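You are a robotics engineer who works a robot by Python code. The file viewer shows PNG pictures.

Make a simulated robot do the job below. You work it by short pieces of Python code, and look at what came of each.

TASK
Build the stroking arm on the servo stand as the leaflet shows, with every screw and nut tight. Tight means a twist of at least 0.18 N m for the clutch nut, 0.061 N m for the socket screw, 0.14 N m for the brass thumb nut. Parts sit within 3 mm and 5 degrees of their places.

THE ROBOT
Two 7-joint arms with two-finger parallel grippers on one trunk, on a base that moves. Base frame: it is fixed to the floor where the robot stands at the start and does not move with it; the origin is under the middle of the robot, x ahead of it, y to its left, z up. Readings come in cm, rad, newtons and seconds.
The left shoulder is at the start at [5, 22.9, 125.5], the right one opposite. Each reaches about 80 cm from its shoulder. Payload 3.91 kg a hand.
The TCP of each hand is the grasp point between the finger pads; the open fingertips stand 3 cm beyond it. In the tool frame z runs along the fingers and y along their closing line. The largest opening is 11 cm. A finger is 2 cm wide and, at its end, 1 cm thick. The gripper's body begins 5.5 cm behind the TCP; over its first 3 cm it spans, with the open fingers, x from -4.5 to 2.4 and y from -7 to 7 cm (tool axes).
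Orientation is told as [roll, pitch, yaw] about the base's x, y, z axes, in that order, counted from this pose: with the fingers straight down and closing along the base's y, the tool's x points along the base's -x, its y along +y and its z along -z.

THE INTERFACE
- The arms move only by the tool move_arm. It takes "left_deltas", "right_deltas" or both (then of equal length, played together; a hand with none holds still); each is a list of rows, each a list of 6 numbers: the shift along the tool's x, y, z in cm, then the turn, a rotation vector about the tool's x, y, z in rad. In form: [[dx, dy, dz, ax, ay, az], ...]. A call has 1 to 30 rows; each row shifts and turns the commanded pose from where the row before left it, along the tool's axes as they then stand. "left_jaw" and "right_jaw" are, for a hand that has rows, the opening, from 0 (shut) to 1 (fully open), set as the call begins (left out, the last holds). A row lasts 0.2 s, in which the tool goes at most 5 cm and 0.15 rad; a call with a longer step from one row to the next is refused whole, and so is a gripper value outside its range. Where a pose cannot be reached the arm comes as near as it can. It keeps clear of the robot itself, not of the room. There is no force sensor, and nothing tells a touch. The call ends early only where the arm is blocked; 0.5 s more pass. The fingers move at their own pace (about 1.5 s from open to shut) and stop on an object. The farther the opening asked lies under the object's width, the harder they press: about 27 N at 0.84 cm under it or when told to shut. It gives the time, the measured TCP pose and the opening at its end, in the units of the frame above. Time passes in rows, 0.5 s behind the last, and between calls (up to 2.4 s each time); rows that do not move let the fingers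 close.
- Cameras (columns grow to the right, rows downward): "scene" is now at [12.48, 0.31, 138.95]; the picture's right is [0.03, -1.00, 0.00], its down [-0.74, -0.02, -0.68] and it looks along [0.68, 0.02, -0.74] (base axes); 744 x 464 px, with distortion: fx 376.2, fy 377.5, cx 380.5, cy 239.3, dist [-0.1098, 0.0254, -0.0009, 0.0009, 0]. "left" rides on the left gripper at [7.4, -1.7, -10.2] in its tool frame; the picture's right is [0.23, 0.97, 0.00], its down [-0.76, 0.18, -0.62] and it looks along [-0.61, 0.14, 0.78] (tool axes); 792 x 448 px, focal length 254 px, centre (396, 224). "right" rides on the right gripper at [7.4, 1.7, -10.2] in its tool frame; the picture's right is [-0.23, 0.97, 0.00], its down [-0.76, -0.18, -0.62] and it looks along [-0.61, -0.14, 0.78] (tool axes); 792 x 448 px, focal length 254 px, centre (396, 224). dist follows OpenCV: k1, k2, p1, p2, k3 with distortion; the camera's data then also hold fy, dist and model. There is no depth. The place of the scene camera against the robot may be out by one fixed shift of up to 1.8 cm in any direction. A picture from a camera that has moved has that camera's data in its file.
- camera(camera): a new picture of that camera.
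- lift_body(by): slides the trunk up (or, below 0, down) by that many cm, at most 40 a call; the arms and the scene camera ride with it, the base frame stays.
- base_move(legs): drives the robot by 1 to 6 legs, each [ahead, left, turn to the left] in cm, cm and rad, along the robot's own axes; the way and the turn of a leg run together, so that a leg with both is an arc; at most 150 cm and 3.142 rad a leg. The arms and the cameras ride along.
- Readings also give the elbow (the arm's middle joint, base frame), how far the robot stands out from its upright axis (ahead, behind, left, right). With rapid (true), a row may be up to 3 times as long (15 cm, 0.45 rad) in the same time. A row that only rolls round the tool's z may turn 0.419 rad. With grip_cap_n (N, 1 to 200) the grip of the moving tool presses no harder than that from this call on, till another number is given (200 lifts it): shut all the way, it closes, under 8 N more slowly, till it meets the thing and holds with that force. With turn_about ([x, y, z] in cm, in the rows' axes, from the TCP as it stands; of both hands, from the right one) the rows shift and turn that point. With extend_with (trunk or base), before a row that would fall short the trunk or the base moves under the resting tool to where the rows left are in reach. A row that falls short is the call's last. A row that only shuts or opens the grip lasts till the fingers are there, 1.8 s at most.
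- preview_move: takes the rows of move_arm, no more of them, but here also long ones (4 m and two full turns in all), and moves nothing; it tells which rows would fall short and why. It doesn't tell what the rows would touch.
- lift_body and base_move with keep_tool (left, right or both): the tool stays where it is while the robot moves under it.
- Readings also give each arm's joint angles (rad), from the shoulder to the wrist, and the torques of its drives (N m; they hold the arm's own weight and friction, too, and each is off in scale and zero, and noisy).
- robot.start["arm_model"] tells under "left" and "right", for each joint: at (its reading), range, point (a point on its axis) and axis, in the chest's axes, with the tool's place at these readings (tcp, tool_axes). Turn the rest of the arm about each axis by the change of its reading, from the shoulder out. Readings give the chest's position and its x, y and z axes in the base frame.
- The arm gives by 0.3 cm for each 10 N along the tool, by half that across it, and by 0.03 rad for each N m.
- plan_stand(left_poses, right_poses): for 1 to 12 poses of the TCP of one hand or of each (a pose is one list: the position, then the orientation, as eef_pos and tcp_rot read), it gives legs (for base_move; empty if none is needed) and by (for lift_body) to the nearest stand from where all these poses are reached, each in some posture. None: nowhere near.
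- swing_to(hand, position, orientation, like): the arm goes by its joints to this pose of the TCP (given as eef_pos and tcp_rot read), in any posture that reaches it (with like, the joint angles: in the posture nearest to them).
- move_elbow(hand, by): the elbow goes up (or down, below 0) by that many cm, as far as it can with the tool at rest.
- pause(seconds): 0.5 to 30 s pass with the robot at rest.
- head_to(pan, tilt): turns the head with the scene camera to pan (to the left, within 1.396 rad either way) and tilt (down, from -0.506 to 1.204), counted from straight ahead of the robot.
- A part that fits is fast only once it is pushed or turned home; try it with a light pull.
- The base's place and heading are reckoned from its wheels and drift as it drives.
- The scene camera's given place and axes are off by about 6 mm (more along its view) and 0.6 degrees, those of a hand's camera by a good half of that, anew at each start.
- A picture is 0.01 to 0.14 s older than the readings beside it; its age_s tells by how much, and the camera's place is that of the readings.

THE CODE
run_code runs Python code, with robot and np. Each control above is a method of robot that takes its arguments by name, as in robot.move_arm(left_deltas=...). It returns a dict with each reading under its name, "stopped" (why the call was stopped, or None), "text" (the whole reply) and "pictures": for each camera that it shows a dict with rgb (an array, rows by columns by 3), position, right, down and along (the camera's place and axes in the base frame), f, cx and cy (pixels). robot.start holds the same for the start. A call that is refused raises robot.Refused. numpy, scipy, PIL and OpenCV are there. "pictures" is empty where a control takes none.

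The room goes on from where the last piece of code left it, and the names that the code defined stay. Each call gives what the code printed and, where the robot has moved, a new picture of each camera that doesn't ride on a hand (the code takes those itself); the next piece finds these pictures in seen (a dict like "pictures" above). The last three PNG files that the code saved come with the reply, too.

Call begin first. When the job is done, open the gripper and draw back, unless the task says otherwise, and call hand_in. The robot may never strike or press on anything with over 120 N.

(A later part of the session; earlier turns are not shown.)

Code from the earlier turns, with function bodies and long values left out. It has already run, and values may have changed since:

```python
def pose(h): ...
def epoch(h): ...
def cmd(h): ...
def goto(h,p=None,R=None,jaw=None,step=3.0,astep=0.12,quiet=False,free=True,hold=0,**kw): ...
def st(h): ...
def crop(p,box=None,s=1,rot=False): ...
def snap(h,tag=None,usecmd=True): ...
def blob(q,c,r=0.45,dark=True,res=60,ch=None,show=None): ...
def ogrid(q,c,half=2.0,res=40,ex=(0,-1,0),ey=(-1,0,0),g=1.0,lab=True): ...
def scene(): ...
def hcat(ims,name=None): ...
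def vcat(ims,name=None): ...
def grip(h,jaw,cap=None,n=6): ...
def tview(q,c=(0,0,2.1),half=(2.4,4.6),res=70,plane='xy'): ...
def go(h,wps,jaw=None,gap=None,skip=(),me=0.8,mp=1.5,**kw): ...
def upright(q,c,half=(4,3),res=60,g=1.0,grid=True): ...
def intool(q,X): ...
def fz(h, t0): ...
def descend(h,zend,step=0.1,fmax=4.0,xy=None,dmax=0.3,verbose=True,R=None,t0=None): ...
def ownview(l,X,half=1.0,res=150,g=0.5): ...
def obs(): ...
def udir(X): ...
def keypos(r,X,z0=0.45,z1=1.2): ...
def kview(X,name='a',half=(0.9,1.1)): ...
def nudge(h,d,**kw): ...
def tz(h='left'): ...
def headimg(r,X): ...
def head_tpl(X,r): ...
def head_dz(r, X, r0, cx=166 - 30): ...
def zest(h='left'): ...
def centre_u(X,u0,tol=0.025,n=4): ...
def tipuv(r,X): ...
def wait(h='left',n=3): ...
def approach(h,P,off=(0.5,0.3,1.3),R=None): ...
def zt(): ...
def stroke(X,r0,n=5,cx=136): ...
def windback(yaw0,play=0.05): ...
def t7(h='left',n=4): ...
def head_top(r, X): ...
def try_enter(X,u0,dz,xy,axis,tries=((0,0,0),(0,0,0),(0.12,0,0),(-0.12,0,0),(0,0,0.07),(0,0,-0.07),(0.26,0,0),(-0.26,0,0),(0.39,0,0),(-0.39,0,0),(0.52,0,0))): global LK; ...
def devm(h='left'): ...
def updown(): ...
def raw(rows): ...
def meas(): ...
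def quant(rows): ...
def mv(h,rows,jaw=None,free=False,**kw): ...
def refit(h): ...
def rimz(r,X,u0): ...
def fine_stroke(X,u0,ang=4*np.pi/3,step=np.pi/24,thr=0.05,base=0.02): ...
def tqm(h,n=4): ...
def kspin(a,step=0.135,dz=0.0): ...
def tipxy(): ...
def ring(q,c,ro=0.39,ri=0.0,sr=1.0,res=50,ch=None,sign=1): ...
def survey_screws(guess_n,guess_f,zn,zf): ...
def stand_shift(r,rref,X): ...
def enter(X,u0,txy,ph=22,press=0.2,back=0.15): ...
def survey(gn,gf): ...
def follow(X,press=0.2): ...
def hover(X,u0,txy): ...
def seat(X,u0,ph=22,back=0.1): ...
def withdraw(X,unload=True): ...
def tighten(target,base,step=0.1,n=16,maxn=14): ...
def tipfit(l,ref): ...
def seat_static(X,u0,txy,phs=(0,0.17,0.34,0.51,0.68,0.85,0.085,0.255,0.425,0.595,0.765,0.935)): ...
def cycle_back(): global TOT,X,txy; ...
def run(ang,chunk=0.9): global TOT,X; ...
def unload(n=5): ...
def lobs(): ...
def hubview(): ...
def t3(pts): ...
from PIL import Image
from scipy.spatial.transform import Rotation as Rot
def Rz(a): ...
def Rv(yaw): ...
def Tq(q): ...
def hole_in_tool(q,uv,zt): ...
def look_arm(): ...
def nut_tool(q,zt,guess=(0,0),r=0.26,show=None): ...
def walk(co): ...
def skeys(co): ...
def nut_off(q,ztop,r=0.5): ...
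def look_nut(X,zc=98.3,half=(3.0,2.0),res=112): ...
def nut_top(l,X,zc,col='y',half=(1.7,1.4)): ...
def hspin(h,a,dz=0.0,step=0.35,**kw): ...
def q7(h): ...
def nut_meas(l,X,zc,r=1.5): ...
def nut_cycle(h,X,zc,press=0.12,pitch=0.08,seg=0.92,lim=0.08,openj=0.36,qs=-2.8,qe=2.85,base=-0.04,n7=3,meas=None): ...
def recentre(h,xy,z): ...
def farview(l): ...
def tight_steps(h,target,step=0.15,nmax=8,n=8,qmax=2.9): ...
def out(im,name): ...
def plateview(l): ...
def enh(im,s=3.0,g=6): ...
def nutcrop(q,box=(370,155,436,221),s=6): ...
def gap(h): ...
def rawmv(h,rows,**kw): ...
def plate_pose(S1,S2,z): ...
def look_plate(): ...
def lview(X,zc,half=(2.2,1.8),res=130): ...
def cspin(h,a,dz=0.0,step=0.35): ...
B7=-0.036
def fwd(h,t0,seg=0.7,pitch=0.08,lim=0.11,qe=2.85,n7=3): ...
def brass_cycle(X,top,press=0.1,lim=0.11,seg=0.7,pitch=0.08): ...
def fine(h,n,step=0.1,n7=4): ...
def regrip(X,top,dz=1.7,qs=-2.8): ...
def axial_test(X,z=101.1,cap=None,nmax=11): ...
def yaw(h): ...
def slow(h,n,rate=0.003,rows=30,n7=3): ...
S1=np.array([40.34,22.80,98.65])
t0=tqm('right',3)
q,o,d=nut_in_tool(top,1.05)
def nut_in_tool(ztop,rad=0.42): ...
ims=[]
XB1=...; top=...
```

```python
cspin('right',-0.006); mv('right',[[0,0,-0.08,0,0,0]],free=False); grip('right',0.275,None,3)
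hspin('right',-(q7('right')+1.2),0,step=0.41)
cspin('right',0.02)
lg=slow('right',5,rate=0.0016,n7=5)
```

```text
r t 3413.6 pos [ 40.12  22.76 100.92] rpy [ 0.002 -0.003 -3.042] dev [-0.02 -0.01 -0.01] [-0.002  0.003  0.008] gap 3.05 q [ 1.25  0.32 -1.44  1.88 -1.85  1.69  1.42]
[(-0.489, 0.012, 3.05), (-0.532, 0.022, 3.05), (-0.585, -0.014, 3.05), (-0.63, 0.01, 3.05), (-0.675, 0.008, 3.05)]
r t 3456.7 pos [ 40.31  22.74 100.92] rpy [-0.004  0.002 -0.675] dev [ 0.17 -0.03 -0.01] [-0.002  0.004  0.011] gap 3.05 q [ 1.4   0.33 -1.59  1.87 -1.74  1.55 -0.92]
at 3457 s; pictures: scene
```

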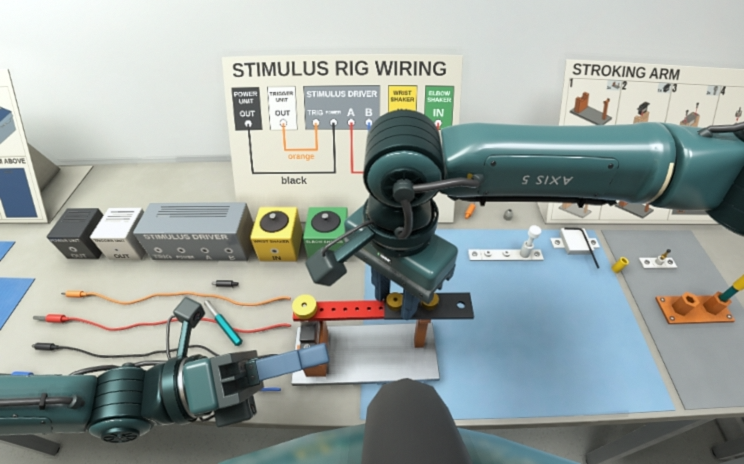

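```python
top=99.13; XB1=np.array([40.2,22.77])
regrip(XB1,top,dz=1.68,qs=-2.8)
for _ in range(2): cspin('right',0.9,step=0.05)
print(t7('right',4)-B7,gap('right'))
cspin('right',-0.006); grip('right',0.275,None,3)
regrip(XB1,top,dz=1.68,qs=-1.0)
cspin('right',0.02)
lg=slow('right',20,rate=0.0016,n7=2)
out(lview(S1,98.4,half=(2.4,1.8)),'a')
```

```text
off [-0.02  0.04  1.68] 0.5 cmd [ 40.2   22.77 100.8 ]
r t 3460.1 pos [ 40.19  22.66 100.79] rpy [ 0.    -0.002  1.211] dev [-0.01 -0.11 -0.01] [ 0.002 -0.     0.011] gap 2.07 q [ 1.47  0.32 -1.67  1.87 -1.7   1.47 -2.79]
0.11599999999999999 2.09
r t 3470.5 pos [ 40.16  22.7  100.99] rpy [-0.001 -0.006 -0.587] dev [-0.04 -0.07  0.19] [-0.004 -0.004  0.007] gap 2.99 q [ 1.4   0.32 -1.61  1.87 -1.76  1.54 -1.  ]
off [-0.04 -0.02  1.76] 0.52 cmd [ 40.23  22.75 100.81]
r t 3473.7 pos [ 40.18  22.81 100.89] rpy [-0.005 -0.004 -0.587] dev [-0.04  0.06  0.08] [-0.007 -0.001  0.003] gap 2.08 q [ 1.4   0.32 -1.61  1.87 -1.75  1.54 -1.  ]
[(-0.643, 0.111, 2.09), (-0.69, 0.076, 2.09), (-0.74, 0.071, 2.09), (-0.788, 0.146, 2.09), (-0.834, 0.111, 2.09), (-0.879, 0.076, 2.09), (-0.928, 0.076, 2.09), (-0.977, 0.076, 2.05), (-1.025, -0.004, 2.04), (-1.073, 0.126, 2.05), (-1.114, 0.031, 2.05), (-1.166, 0.171, 2.06), (-1.207, 0.116, 2.08), (-1.257, 0.171, 2.08), (-1.305, 0.181, 2.08), (-1.349, 0.081, 2.08), (-1.396, 0.116, 2.08), (-1.445, 0.106, 2.08), (-1.491, 0.101, 2.08), (-1.539, 0.151, 2.08)]
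r t 3607.5 pos [ 40.24  22.83 100.86] rpy [-0.    -0.002 -1.539] dev [0.01 0.08 0.05] [-0.002 -0.     0.031] gap 2.08 q [ 1.35  0.32 -1.55  1.87 -1.79  1.59 -0.06]
at 3608 s; pictures: scene, a.png
```

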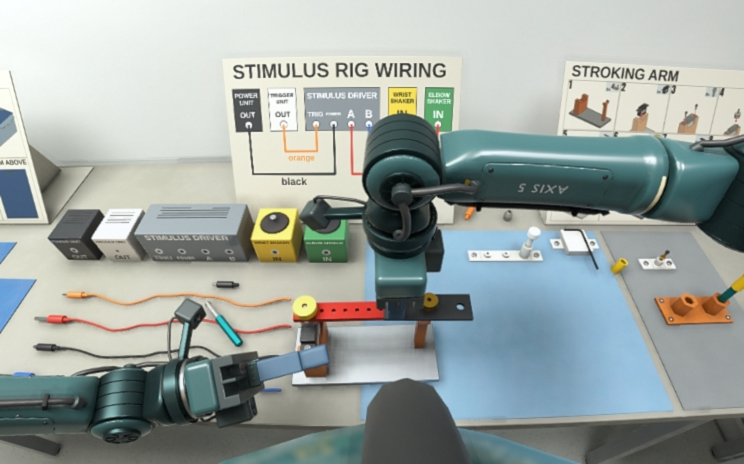

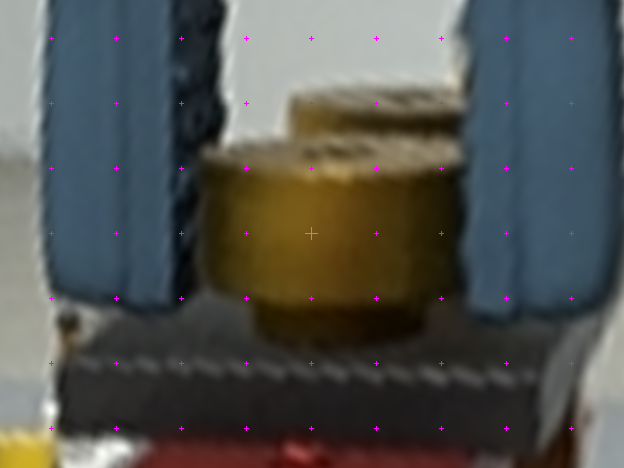

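```python
def retrack():
    mv('right',[[0,0,-1.0,0,0,0]]*3+[[0,0,0,0,0,0]]*2,free=False)
    epoch('right')
    for d in ([0.3,0.2,0.3],[-0.3,-0.2,0.3],[0,0.3,-0.3],[0,-0.3,-0.3]): nudge('right',d)
cspin('right',-0.006); grip('right',0.275,None,3)
retrack()
recentre('right',XB1,102.3)
regrip(XB1,top,dz=1.68,qs=-0.2)
cspin('right',0.02)
lg=slow('right',26,rate=0.0012,n7=3)
```

```text
r t 3608.8 pos [ 40.29  22.83 100.86] rpy [-0.    -0.002 -1.539] dev [0.06 0.07 0.05] [-0.002 -0.     0.025] gap 3.06 q [ 1.35  0.32 -1.55  1.87 -1.79  1.59 -0.06]
off [-0.01  0.03  1.57] 0.5 cmd [ 40.22  22.77 100.78]
r t 3615.4 pos [ 40.22  22.78 100.7 ] rpy [-0.001 -0.003 -1.392] dev [ 0.    0.02 -0.08] [-0.004  0.    -0.001] gap 2.07 q [ 1.36  0.33 -1.54  1.87 -1.77  1.59 -0.2 ]
[(-1.441, 0.106, 2.08), (-1.482, 0.136, 2.08), (-1.514, 0.069, 2.04), (-1.552, 0.126, 2.04), (-1.589, 0.133, 2.04), (-1.626, 0.093, 2.04), (-1.663, 0.126, 2.04), (-1.698, 0.139, 2.04), (-1.737, 0.103, 2.04), (-1.773, 0.139, 2.04), (-1.807, 0.133, 2.04), (-1.844, 0.133, 2.04), (-1.88, 0.106, 2.04), (-1.915, 0.096, 2.02), (-1.955, 0.163, 2.04), (-1.991, 0.139, 2.04), (-2.029, 0.173, 2.04), (-2.065, 0.123, 2.04), (-2.1, 0.123, 2.04), (-2.138, 0.136, 2.04), (-2.173, 0.116, 2.04), (-2.211, 0.129, 2.04), (-2.246, 0.156, 2.05), (-2.282, 0.143, 2.05), (-2.32, 0.126, 2.05), (-2.353, 0.113, 2.05)]
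r t 3800.6 pos [ 40.25  22.92 100.88] rpy [ 0.008  0.001 -2.353] dev [0.04 0.15 0.1 ] [-0.006 -0.006 -0.006] gap 2.05 q [ 1.3   0.32 -1.48  1.88 -1.82  1.65  0.75]
at 3801 s; pictures: scene
```

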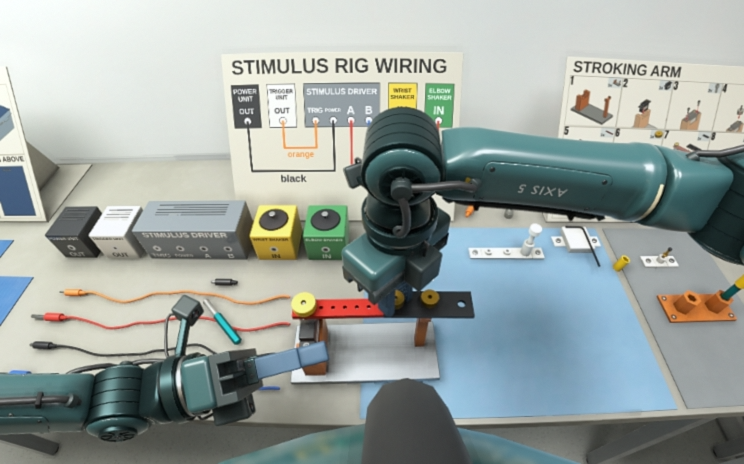

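```python
lg=slow('right',4,rate=0.0015,n7=5)
lg=slow('right',4,rate=0.0018,n7=5)
lg=slow('right',4,rate=0.0021,n7=5)
```

```text
[(-2.402, 0.14, 2.05), (-2.451, 0.126, 2.05), (-2.499, 0.09, 2.06), (-2.544, 0.112, 2.06)]
r t 3833.2 pos [ 40.25  22.91 100.88] rpy [ 0.004  0.003 -2.544] dev [0.04 0.14 0.1 ] [-0.002 -0.005 -0.017] gap 2.06 q [ 1.29  0.32 -1.47  1.88 -1.83  1.66  0.94]
[(-2.597, 0.122, 2.05), (-2.651, 0.07, 2.06), (-2.702, 0.042, 2.05), (-2.758, 0.096, 2.04)]
r t 3865.7 pos [ 40.25  22.9  100.89] rpy [ 0.005 -0.002 -2.758] dev [0.03 0.13 0.11] [-0.006 -0.    -0.015] gap 2.04 q [ 1.27  0.32 -1.45  1.88 -1.83  1.68  1.14]
[(-2.82, 0.11, 2.04), (-2.882, 0.176, 2.04), (-2.943, 0.172, 2.04), (-3.005, 0.114, 2.04)]
r t 3898.8 pos [ 40.    22.82 100.71] rpy [ 0.003  0.003 -3.005] dev [-0.22  0.06 -0.07] [-0.003 -0.003 -0.01 ] gap 2.04 q [ 1.25  0.32 -1.44  1.88 -1.85  1.7   1.39]
at 3899 s; pictures: scene
```

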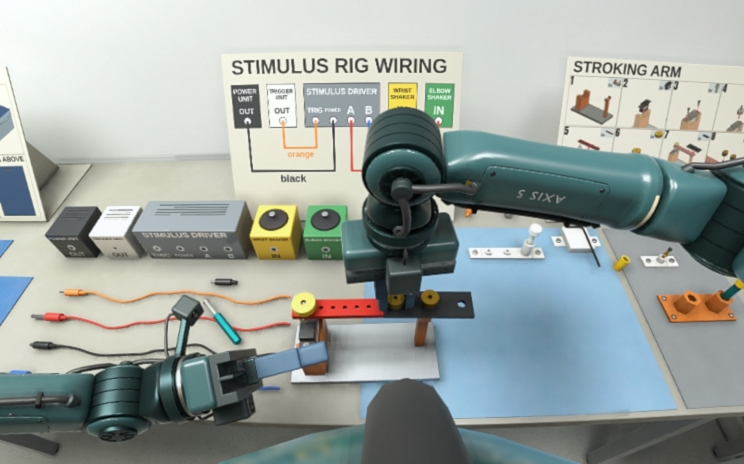

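```python
cspin('right',-0.006); grip('right',0.275,None,3)
retrack()
recentre('right',XB1,102.3)
regrip(XB1,top,dz=1.68,qs=-2.8)
cspin('right',5.2,step=0.41); mv('right',[[0,0,0,0,0,0]]*2); st('right')
regrip(XB1,top,dz=1.7,qs=-0.95)
qt0=snap('right')
cspin('right',0.02)
lg=slow('right',20,rate=0.0016,n7=3)
out(lview(S1,98.4,half=(2.4,1.8)),'a')
```

```text
r t 3900.6 pos [ 40.03  22.83 100.72] rpy [ 0.003  0.003 -3.005] dev [-0.19  0.06 -0.06] [-0.003 -0.003 -0.016] gap 3.07 q [ 1.26  0.32 -1.44  1.88 -1.85  1.7   1.39]
off [0.   0.01 1.64] 0.5 cmd [ 40.15  22.71 100.79]
r t 3910.2 pos [ 40.22  22.77 100.76] rpy [ 0.    -0.002  1.183] dev [ 0.07  0.06 -0.03] [ 0.001 -0.001 -0.   ] gap 2.06 q [ 1.45  0.33 -1.64  1.88 -1.71  1.51 -2.76]
r t 3913.8 pos [ 40.19  22.96 100.79] rpy [0.003 0.004 2.271] dev [ 0.04  0.25 -0.  ] [-0.006 -0.001  0.004] gap 2.06 q [ 1.22  0.31 -1.4   1.88 -1.88  1.73  2.39]
r t 3915.1 pos [ 40.2   22.95 100.79] rpy [0.003 0.004 2.271] dev [ 0.04  0.24 -0.  ] [-0.006 -0.001 -0.002] gap 3.05 q [ 1.22  0.31 -1.4   1.88 -1.88  1.73  2.39]
off [0.   0.   1.73] 0.51 cmd [ 40.26  22.69 100.82]
r t 3920.6 pos [ 40.28  22.77 100.86] rpy [ 0.003 -0.003 -0.678] dev [0.02 0.09 0.04] [ 0.    -0.003 -0.003] gap 2.07 q [ 1.42  0.33 -1.61  1.88 -1.74  1.53 -0.9 ]
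[(-0.736, 0.019, 2.05), (-0.785, 0.033, 2.04), (-0.834, 0.096, 2.06), (-0.875, 0.089, 2.05), (-0.925, 0.123, 2.08), (-0.973, 0.179, 2.08), (-1.019, 0.139, 2.08), (-1.067, 0.203, 2.08), (-1.113, 0.153, 2.08), (-1.162, 0.149, 2.08), (-1.207, 0.233, 2.05), (-1.253, 0.176, 2.05), (-1.304, 0.173, 2.05), (-1.349, 0.203, 2.06), (-1.399, 0.173, 2.07), (-1.442, 0.166, 2.07), (-1.489, 0.196, 2.07), (-1.54, 0.133, 2.08), (-1.584, 0.116, 2.08), (-1.635, 0.126, 2.08)]
r t 4064.3 pos [ 40.27  22.76 100.87] rpy [-0.005 -0.002 -1.635] dev [0.02 0.07 0.05] [-0.002  0.006  0.02 ] gap 2.08 q [ 1.37  0.33 -1.56  1.87 -1.76  1.58  0.04]
at 4064 s; pictures: scene, a.png
```

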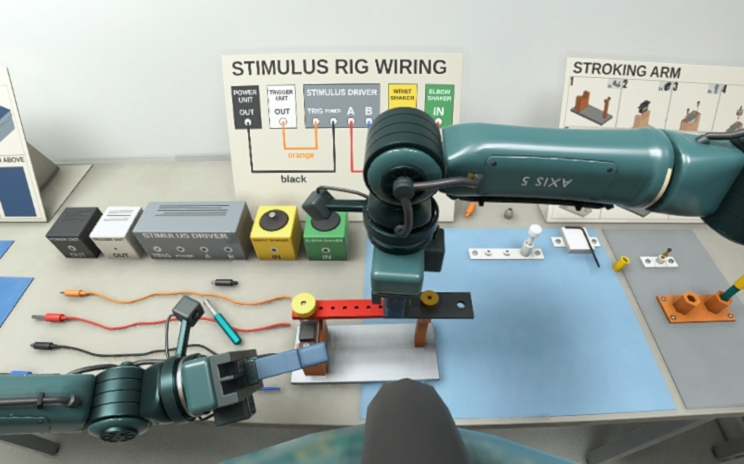

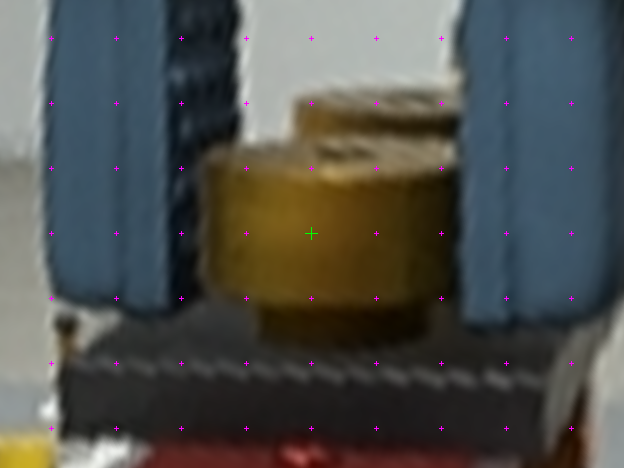

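```python
cspin('right',-0.006); grip('right',0.275,None,3)
retrack()
goto('right',np.array([40.5,21,106.5]),Rv(-1.5),step=1.5,jaw=0.4)
VB=[]
go('right',[(np.array([44.5,12,105.5]),Rv(-1.5))]); VB.append(snap('right'))
go('right',[(np.array([52,-1,104]),Rv(-0.8)),(np.array([54,-1.3,99]),Rv(-0.3))]); VB.append(snap('right'))
go('right',[(np.array([58.4,-1.3,99]),Rv(-1.5))]); VB.append(snap('right'))
vcat([v['rgb'] for v in VB],'a')
```

```text
r t 4066.2 pos [ 40.28  22.77 100.9 ] rpy [-0.005 -0.002 -1.635] dev [0.02 0.09 0.08] [-0.002  0.006  0.014] gap 2.98 q [ 1.37  0.33 -1.56  1.87 -1.76  1.58  0.04]
r t 4070.5 pos [ 40.37  21.   106.52] rpy [ 0.003 -0.001 -1.496] dev [-0.06 -0.    0.01] [-0.    -0.001  0.002] gap 4.4 q [ 1.46  0.38 -1.47  1.94 -1.65  1.66 -0.1 ]
env 3.2 blk | other arm 12.2 | ik 0.00 q [ 1.44  0.64 -1.46  1.93 -1.65  1.63 -0.36] | every row is in reach
r t 4071.8 pos [ 44.37  12.13 105.42] rpy [ 0.003 -0.001 -1.498] dev [-0.08  0.09 -0.06] [-0.001 -0.002  0.001] gap 4.4 q [ 1.44  0.65 -1.46  1.94 -1.66  1.64 -0.36]
env 3.8 blk | other arm 21.4 | ik 0.00 q [ 1.37  0.8  -1.53  1.54 -1.71  1.47 -2.1 ] | every row is in reach
r t 4075.2 pos [53.9  -1.35 99.05] rpy [ 0.    -0.003 -0.301] dev [-0.05 -0.03  0.03] [-0.001 -0.002 -0.001] gap 4.4 q [ 1.41  0.81 -1.56  1.55 -1.68  1.46 -2.09]
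env 3.9 brush | other arm 29.3 | ik 0.00 q [ 1.4   0.69 -1.52  1.3  -1.68  1.48 -1.02] | every row is in reach
r t 4077.5 pos [58.5  -1.31 99.08] rpy [-0.004  0.001 -1.502] dev [ 0.07 -0.    0.07] [ 0.001  0.004 -0.002] gap 4.4 q [ 1.39  0.68 -1.5   1.3  -1.69  1.49 -1.02]
at 4078 s; pictures: scene, a.png
```

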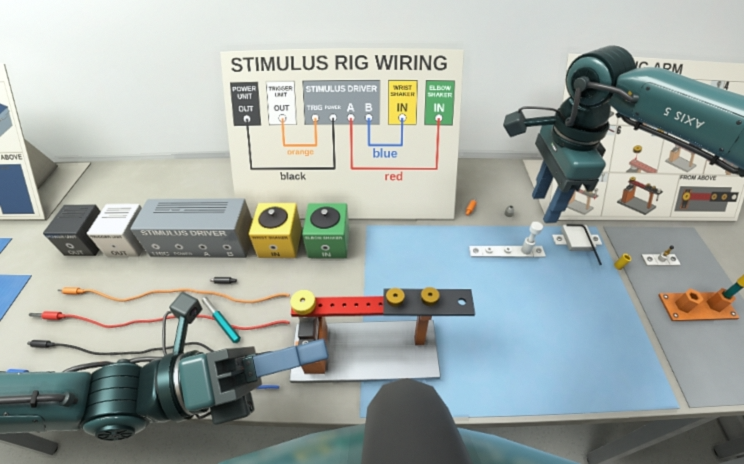

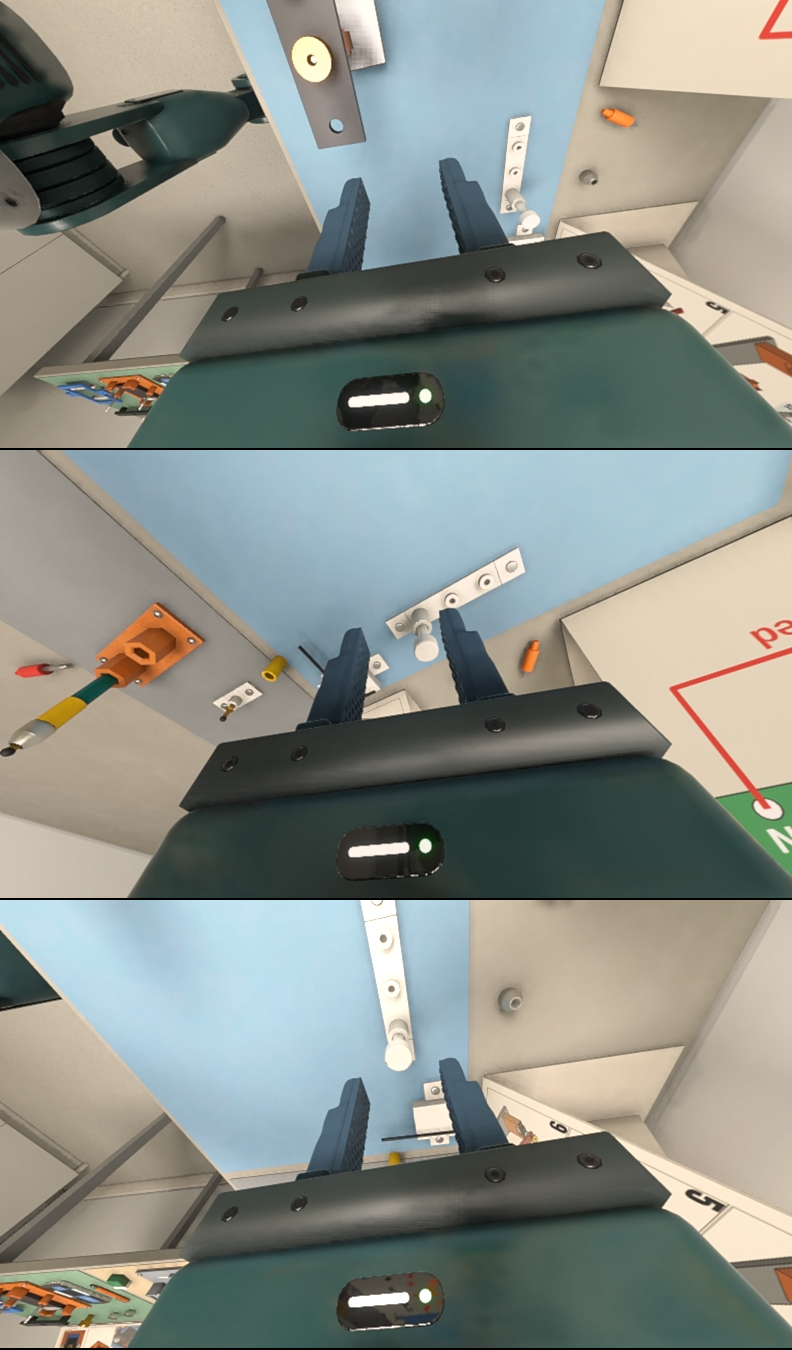

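```python
go('right',[(np.array([54,-12,104]),Rv(-0.7)),(np.array([52,-22,108]),Rot.from_rotvec([0,-0.5,0]).as_matrix()@Rv(-0.15))])
ql_=snap('right')
a=np.array(Image.fromarray(ql_['rgb']).rotate(180).resize((1584,896),Image.BICUBIC))[:, :1580]
out(a,'a')
cB=np.array([58.4,-1.3,92.0])
hcat([np.array(ogrid(v,cB,2.5,75)) for v in VB]+[np.array(upright(VB[0],np.array([58.4,-1.3,89.0]),(2.5,3.75),50))],'b')
```

```text
env 4.9 brush | other arm 32.8 | ik 0.00 q [ 1.44  1.45 -1.45  1.77 -1.76  1.1  -2.63] | every row is in reach
r t 4081.3 pos [ 51.98 -21.9  108.16] rpy [ 0.075 -0.494 -0.167] dev [-0.02  0.09  0.12] [-0.005  0.001  0.   ] gap 4.4 q [ 1.41  1.45 -1.41  1.78 -1.76  1.11 -2.62]
at 4081 s; pictures: scene, a.png, b.png
```

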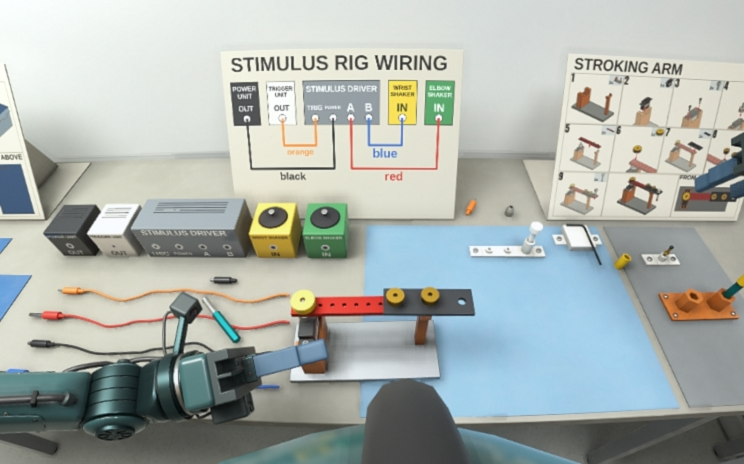

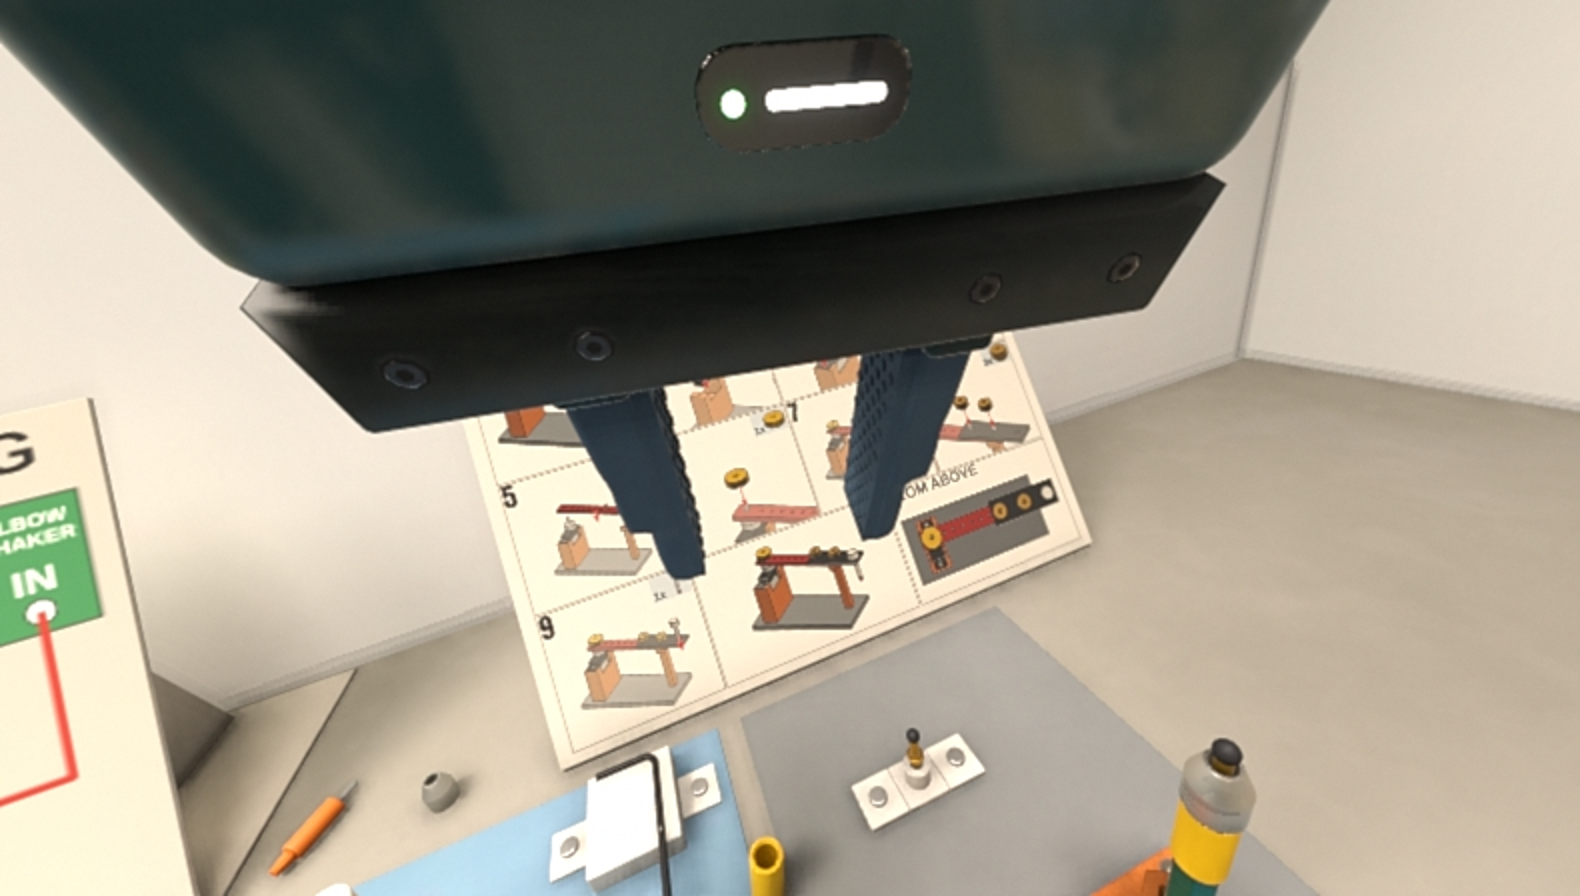

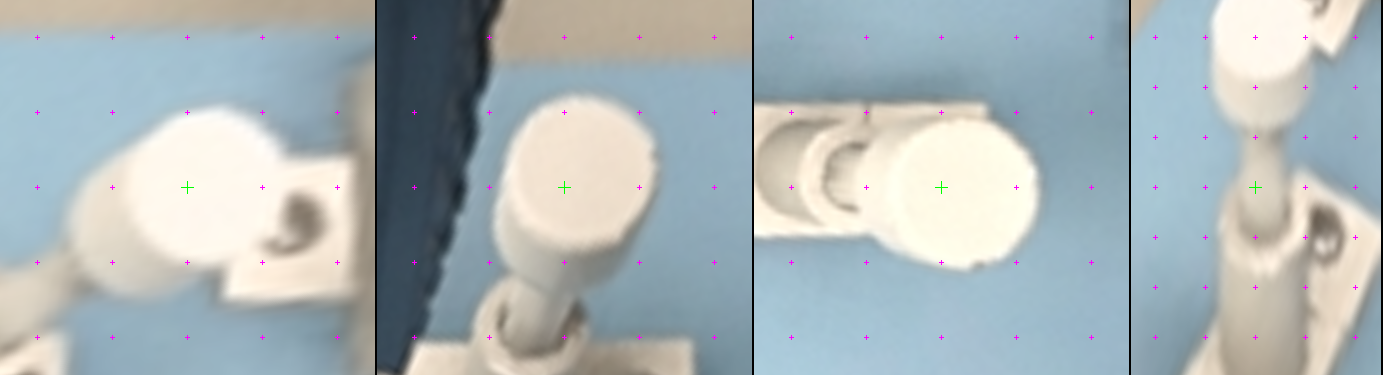

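```python
BR=np.array([58.36,-1.42,92.4])
go('right',[(np.array([54,-12,106]),Rv(-0.5)),(np.array([BR[0],BR[1],101]),Rv(-0.1))],jaw=0.4)
go('right',[(np.array([BR[0],BR[1],96.3]),Rv(-0.1))],skip=('brush',))
VB2=[snap('right')]
go('right',[(np.array([BR[0],BR[1],96.3]),Rv(-1.5))],skip=('brush',))
VB2.append(snap('right'))
hcat([np.array(ogrid(v,BR,2.0,130,g=0.5)) for v in VB2],'a')
```

```text
env 6.0 brush | other arm 32.8 | ik 0.00 q [ 1.42  0.7  -1.49  1.32 -1.68  1.52 -2.42] | every row is in reach
r t 4084.1 pos [ 58.49  -1.32 101.  ] rpy [-0.004  0.002 -0.102] dev [0.12 0.09 0.  ] [-0.003  0.002 -0.002] gap 4.4 q [ 1.43  0.69 -1.5   1.32 -1.67  1.52 -2.41]
env 8.0 bench | other arm 32.1 | ik 0.00 q [ 1.35  0.68 -1.53  1.28 -1.71  1.43 -2.43] | every row is in reach
r t 4084.9 pos [58.5  -1.31 96.34] rpy [-0.002  0.002 -0.102] dev [0.12 0.1  0.04] [-0.002  0.002 -0.002] gap 4.4 q [ 1.35  0.67 -1.52  1.28 -1.71  1.44 -2.42]
env 8.0 bench | other arm 30.4 | ik 0.00 q [ 1.32  0.67 -1.47  1.28 -1.74  1.46 -1.03] | every row is in reach
r t 4087.7 pos [58.43 -1.49 96.37] rpy [ 0.    -0.004 -1.502] dev [ 0.06 -0.06  0.06] [-0.004 -0.    -0.002] gap 4.4 q [ 1.34  0.68 -1.5   1.29 -1.73  1.44 -1.02]
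at 4088 s; pictures: scene, a.png
```

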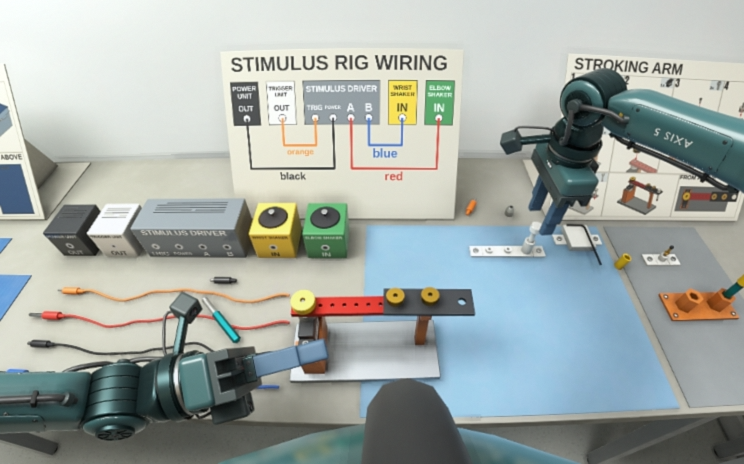

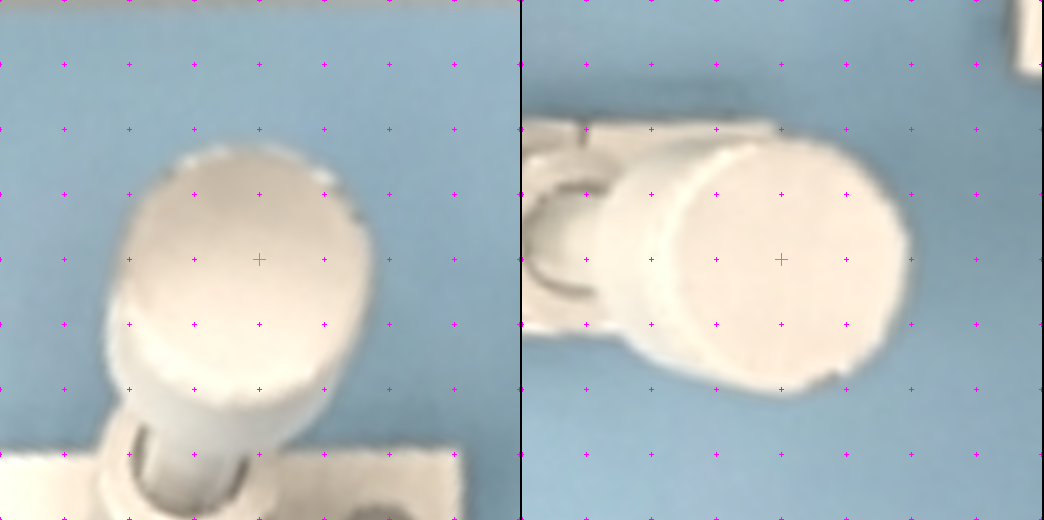

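```python
BR=np.array([58.31,-1.35,92.4])
goto('right',np.array([BR[0],BR[1],94.45]),Rv(-1.5),step=0.6,jaw=0.33)
q0=snap('right')
grip('right',0.0,None,7)
q1=snap('right'); zg=pose('right')[0][2]
t0=tqm('right',3); lg=[]
for i in range(6):
    rawmv('right',[[0,0,-0.3,0,0,0]]*2); tqm('right',1); f_=fz('right',t0); lg.append((round(pose('right')[0][2],2),round(f_,1)))
    if abs(f_)>7: break
print(lg)
q2=snap('right')
hcat([np.array(tview(q,(0,0,zg-92.4),(2.2,2.6),100)) for q in (q0,q1,q2)],'a')
```

```text
r t 4088.9 pos [58.32 -1.26 94.42] rpy [-0.    -0.004 -1.504] dev [ 0.01  0.08 -0.03] [-0.004 -0.    -0.004] gap 3.57 q [ 1.31  0.66 -1.51  1.27 -1.74  1.41 -1.02]
r t 4090.8 pos [58.31 -1.24 94.41] rpy [ 0.    -0.002 -1.504] dev [-0.    0.1  -0.04] [-0.002 -0.    -0.004] gap 1.88 q [ 1.31  0.66 -1.51  1.27 -1.74  1.41 -1.02]
[(np.float64(95.08), -0.5), (np.float64(95.67), -0.3), (np.float64(96.2), -0.2), (np.float64(96.88), -0.1), (np.float64(97.41), -0.2), (np.float64(98.12), -0.5)]
at 4096 s; pictures: scene, a.png
```

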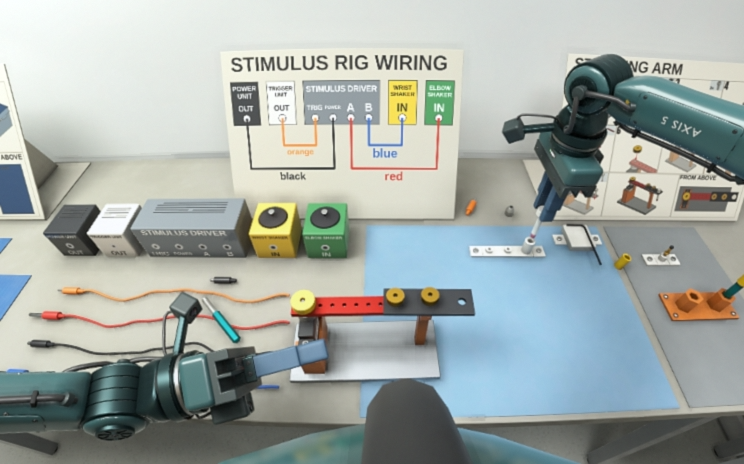

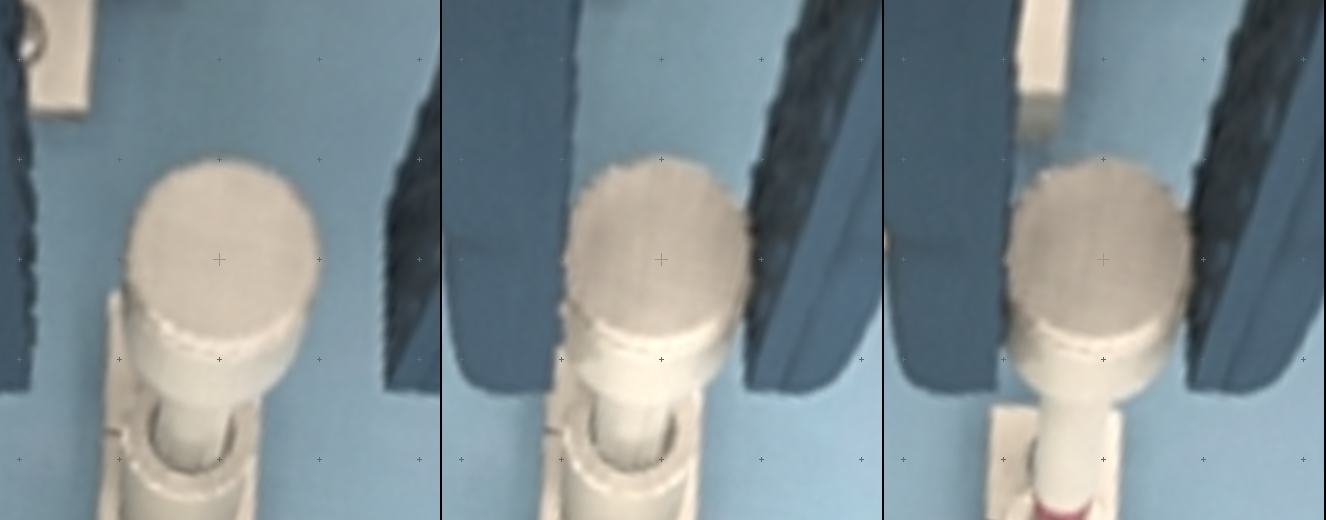

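```python
goto('right',np.array([BR[0],BR[1],103.5]),step=0.8)
goto('right',np.array([56,0,110.]),Rv(-1.5),step=2)
go('right',[(np.array([42,14,110.]),Rv(-1.5)),(np.array([37.0,22,109.5]),Rv(-1.5))])
LB=[]
for yw in (-1.5,-0.0,-3.0):
    go('right',[(np.array([37.0,22,109.5]),Rv(yw))])
    l=snap('left'); q=snap('right'); LB.append((l,q))
hcat([np.array(upright(l,np.array([37,22,104.0]),(2.5,4.6),85,g=0.5)) for l,q in LB],'a')
```

```text
r t 4098.2 pos [ 58.22  -1.32 103.57] rpy [ 0.002 -0.002 -1.504] dev [-0.08  0.03  0.06] [-0.002 -0.002 -0.004] gap 1.88 q [ 1.45  0.7  -1.45  1.34 -1.68  1.58 -1.  ]
r t 4099.5 pos [ 56.02   0.04 109.94] rpy [ 0.    -0.002 -1.504] dev [ 0.02  0.04 -0.05] [-0.002 -0.    -0.004] gap 1.88 q [ 1.54  0.73 -1.4   1.47 -1.61  1.71 -0.9 ]
env 7.2 blk | other arm 9.5 | ik 0.00 q [ 1.54  0.35 -1.42  2.02 -1.54  1.71  0.03] | every row is in reach
r t 4102.6 pos [ 36.95  21.98 109.52] rpy [ 0.     0.001 -1.497] dev [-0.03 -0.02  0.02] [0.001 0.    0.002] gap 1.88 q [ 1.54  0.35 -1.44  2.02 -1.55  1.69  0.03]
env 7.2 blk | other arm 9.5 | ik 0.00 q [ 1.54  0.35 -1.44  2.02 -1.55  1.69  0.03] | every row is in reach
r t 4102.8 pos [ 36.95  21.99 109.54] rpy [ 0.     0.001 -1.497] dev [-0.05 -0.02  0.04] [ 0.001 -0.     0.003] gap 1.88 q [ 1.54  0.35 -1.44  2.02 -1.55  1.69  0.03]
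env 6.3 chest | other arm 9.1 | ik 0.00 q [ 1.53  0.35 -1.43  2.02 -1.55  1.7  -1.47] | every row is in reach
r t 4105.9 pos [ 36.89  21.99 109.56] rpy [0.002 0.002 0.003] dev [-0.11  0.    0.04] [0.002 0.002 0.003] gap 1.88 q [ 1.52  0.35 -1.42  2.02 -1.55  1.71 -1.48]
env 6.8 chest | other arm 9.0 | ik 0.00 q [ 1.54  0.35 -1.44  2.02 -1.55  1.69  1.52] | every row is in reach
r t 4111.4 pos [ 37.04  21.92 109.6 ] rpy [-0.003  0.006 -2.998] dev [ 0.04 -0.08  0.09] [ 0.004 -0.005  0.001] gap 1.88 q [ 1.55  0.35 -1.45  2.02 -1.54  1.68  1.53]
at 4111 s; pictures: scene, a.png
```

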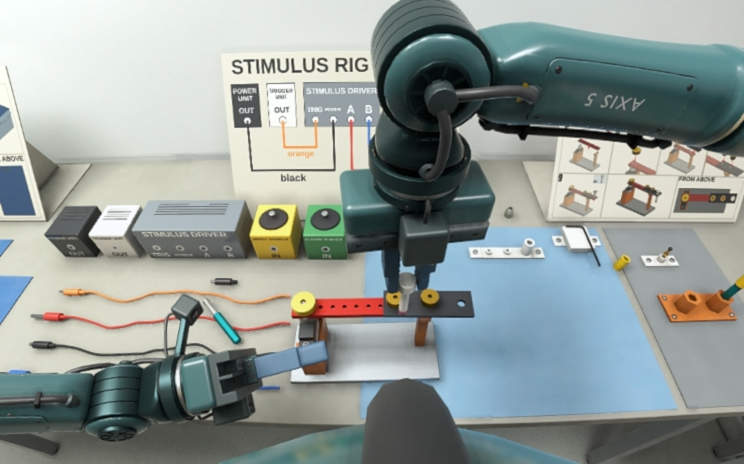

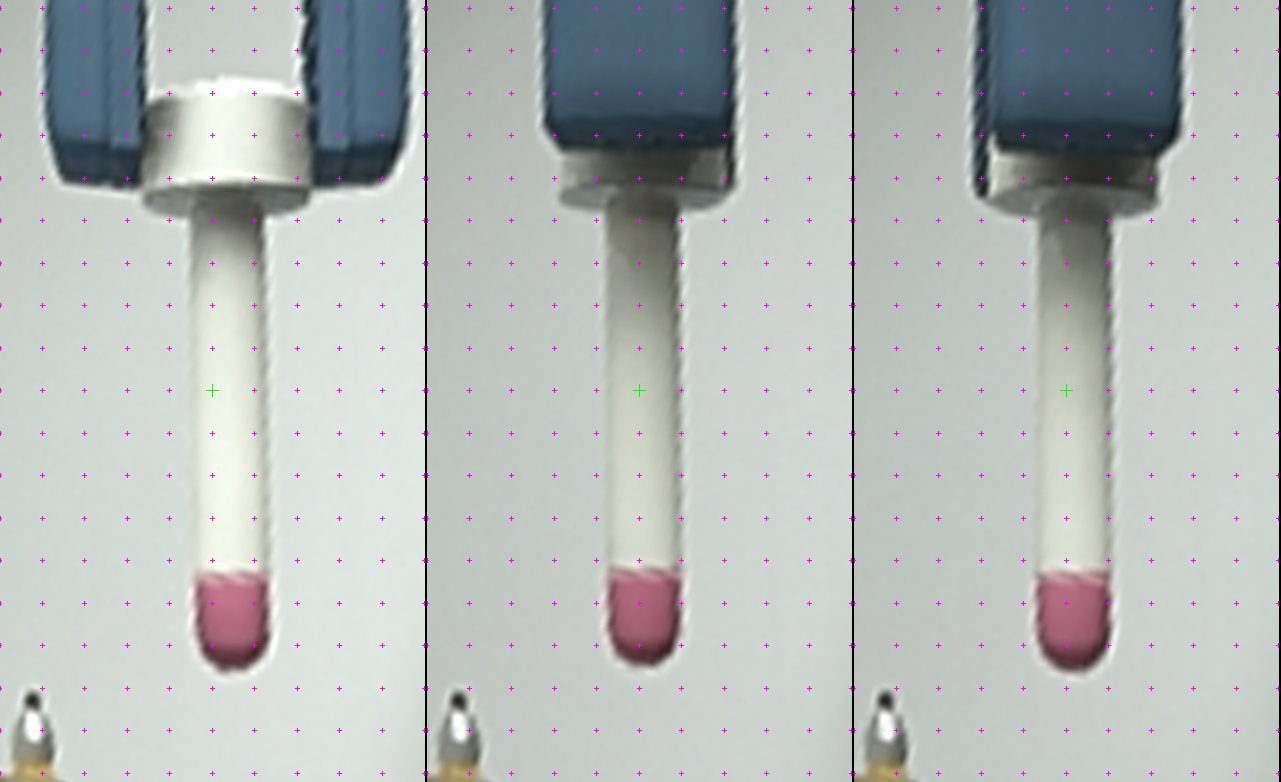

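```python
HB=np.array([40.7,14.25,97.5])
go('right',[(np.array([40,16,110.]),Rv(-1.5))])
PH=np.array([HB[0],HB[1],109.3])
approach('right',PH,R=Rv(-1.5))
qa=snap('right'); pa=pose('right')[0]
go('right',[(PH,Rv(0.05))])
qb=snap('right'); pb=pose('right')[0]
print(pa,pb,cmd('right')[0])
ims=[]
for q in (qa,qb):
    for z in (97.5,109.3-8.8+0.42):
        ims.append(np.array(ogrid(q,np.array([HB[0],HB[1],z]),1.3,150,g=0.25)))
hcat(ims,'a')
```

```text
env 7.2 blk | other arm 9.8 | ik 0.00 q [ 1.53  0.55 -1.42  2.04 -1.54  1.71 -0.15] | every row is in reach
r t 4114.4 pos [ 39.97  15.97 110.08] rpy [ 0.001  0.002 -1.496] dev [-0.02 -0.03  0.07] [ 0.002 -0.001  0.003] gap 1.88 q [ 1.52  0.55 -1.4   2.04 -1.54  1.71 -0.15]
env 7.0 blk | other arm 16.6 | ik 0.00 q [ 1.5   0.6  -1.41  2.04 -1.56  1.71 -1.76] | every row is in reach
r t 4120.2 pos [ 40.69  14.22 109.32] rpy [0.004 0.001 0.051] dev [-0.   -0.03  0.02] [0.004 0.001 0.   ] gap 1.88 q [ 1.49  0.6  -1.39  2.04 -1.57  1.72 -1.76]
[ 40.718  14.192 109.3  ] [ 40.693  14.218 109.32 ] [ 40.695  14.251 109.302]
at 4120 s; pictures: scene, a.png
```

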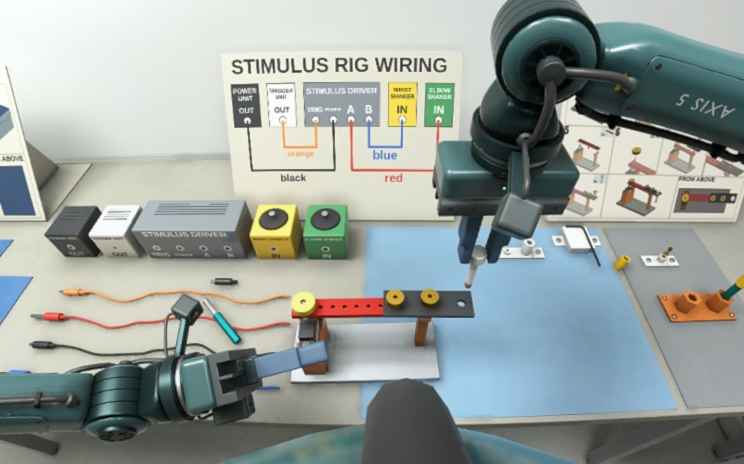

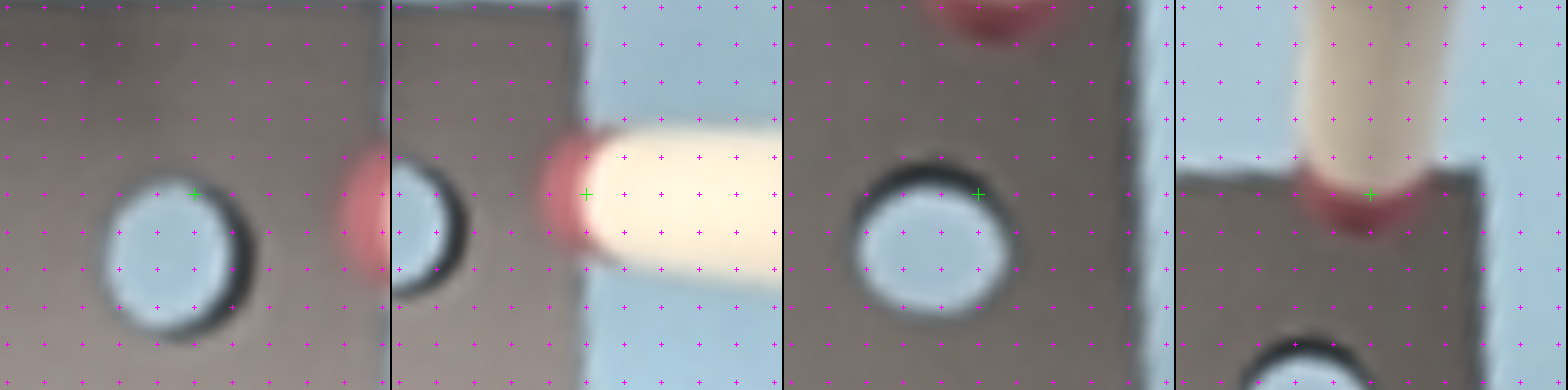

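```python
HB=np.array([40.28,14.57,97.5])
go('right',[(np.array([HB[0],HB[1],108.5]),Rv(-1.5))])
approach('right',np.array([HB[0],HB[1],106.7]))
q=snap('right'); l=snap('left'); s=scene(); st('right')
hcat([np.array(ogrid(q,HB,1.6,130,g=0.25)),np.array(upright(l,np.array([HB[0],HB[1],99]),(2,2.1),100,g=0.5)),np.array(crop(s,(440,265,492,317),8))],'a')
```

```text
env 6.2 blk | other arm 16.4 | ik 0.00 q [ 1.47  0.59 -1.4   2.05 -1.59  1.71 -0.19] | every row is in reach
r t 4123.2 pos [ 40.31  14.53 108.46] rpy [ 0.002  0.    -1.501] dev [ 0.02 -0.04 -0.04] [ 0.    -0.002 -0.001] gap 1.88 q [ 1.5   0.6  -1.43  2.05 -1.57  1.69 -0.18]
r t 4125.5 pos [ 40.22  14.64 106.79] rpy [ 0.     0.    -1.499] dev [-0.06  0.07  0.09] [0.    0.    0.001] gap 1.88 q [ 1.47  0.6  -1.45  2.06 -1.62  1.66 -0.19]
at 4125 s; pictures: scene, a.png
```

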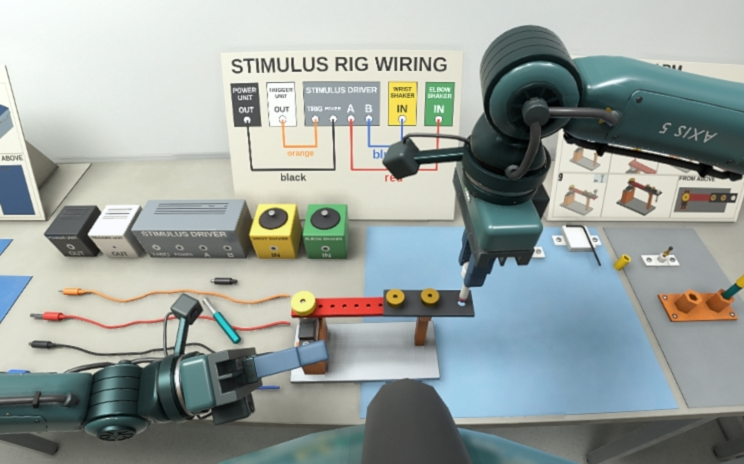

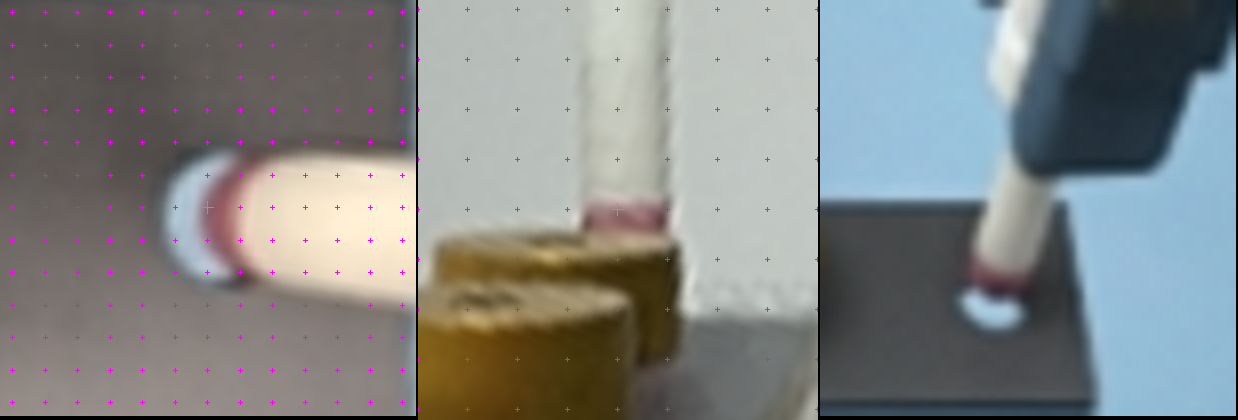

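```python
nudge('right',[-0.05,-0.08,0])
descend('right',105.0,step=0.12,fmax=2.8)
q=snap('right'); s=scene(); st('right')
hcat([np.array(ogrid(q,HB,1.6,130,g=0.25)),np.array(crop(s,(435,270,495,330),7))],'a')
```

```text
descend [(106.58, 106.6, -0.0), (106.46, 106.45, -0.5), (106.34, 106.37, -0.5), (106.22, 106.17, -0.9), (106.1, 106.13, -0.2), (105.98, 105.83, -0.6), (105.86, 105.8, 0.6), (105.74, 105.85, 1.1), (105.62, 105.64, 0.0), (105.5, 105.53, 1.0), (105.38, 105.35, 1.3), (105.26, 105.3, 0.2), (105.14, 105.13, 0.7), (105.02, 104.98, 0.3), (105.0, 104.98, -0.6)]
r t 4132.6 pos [ 40.24  14.57 104.98] rpy [ 0.002 -0.    -1.499] dev [ 0.01  0.09 -0.02] [ 0.    -0.002  0.001] gap 1.88 q [ 1.44  0.6  -1.48  2.06 -1.66  1.64 -0.19]
at 4133 s; pictures: scene, a.png
```

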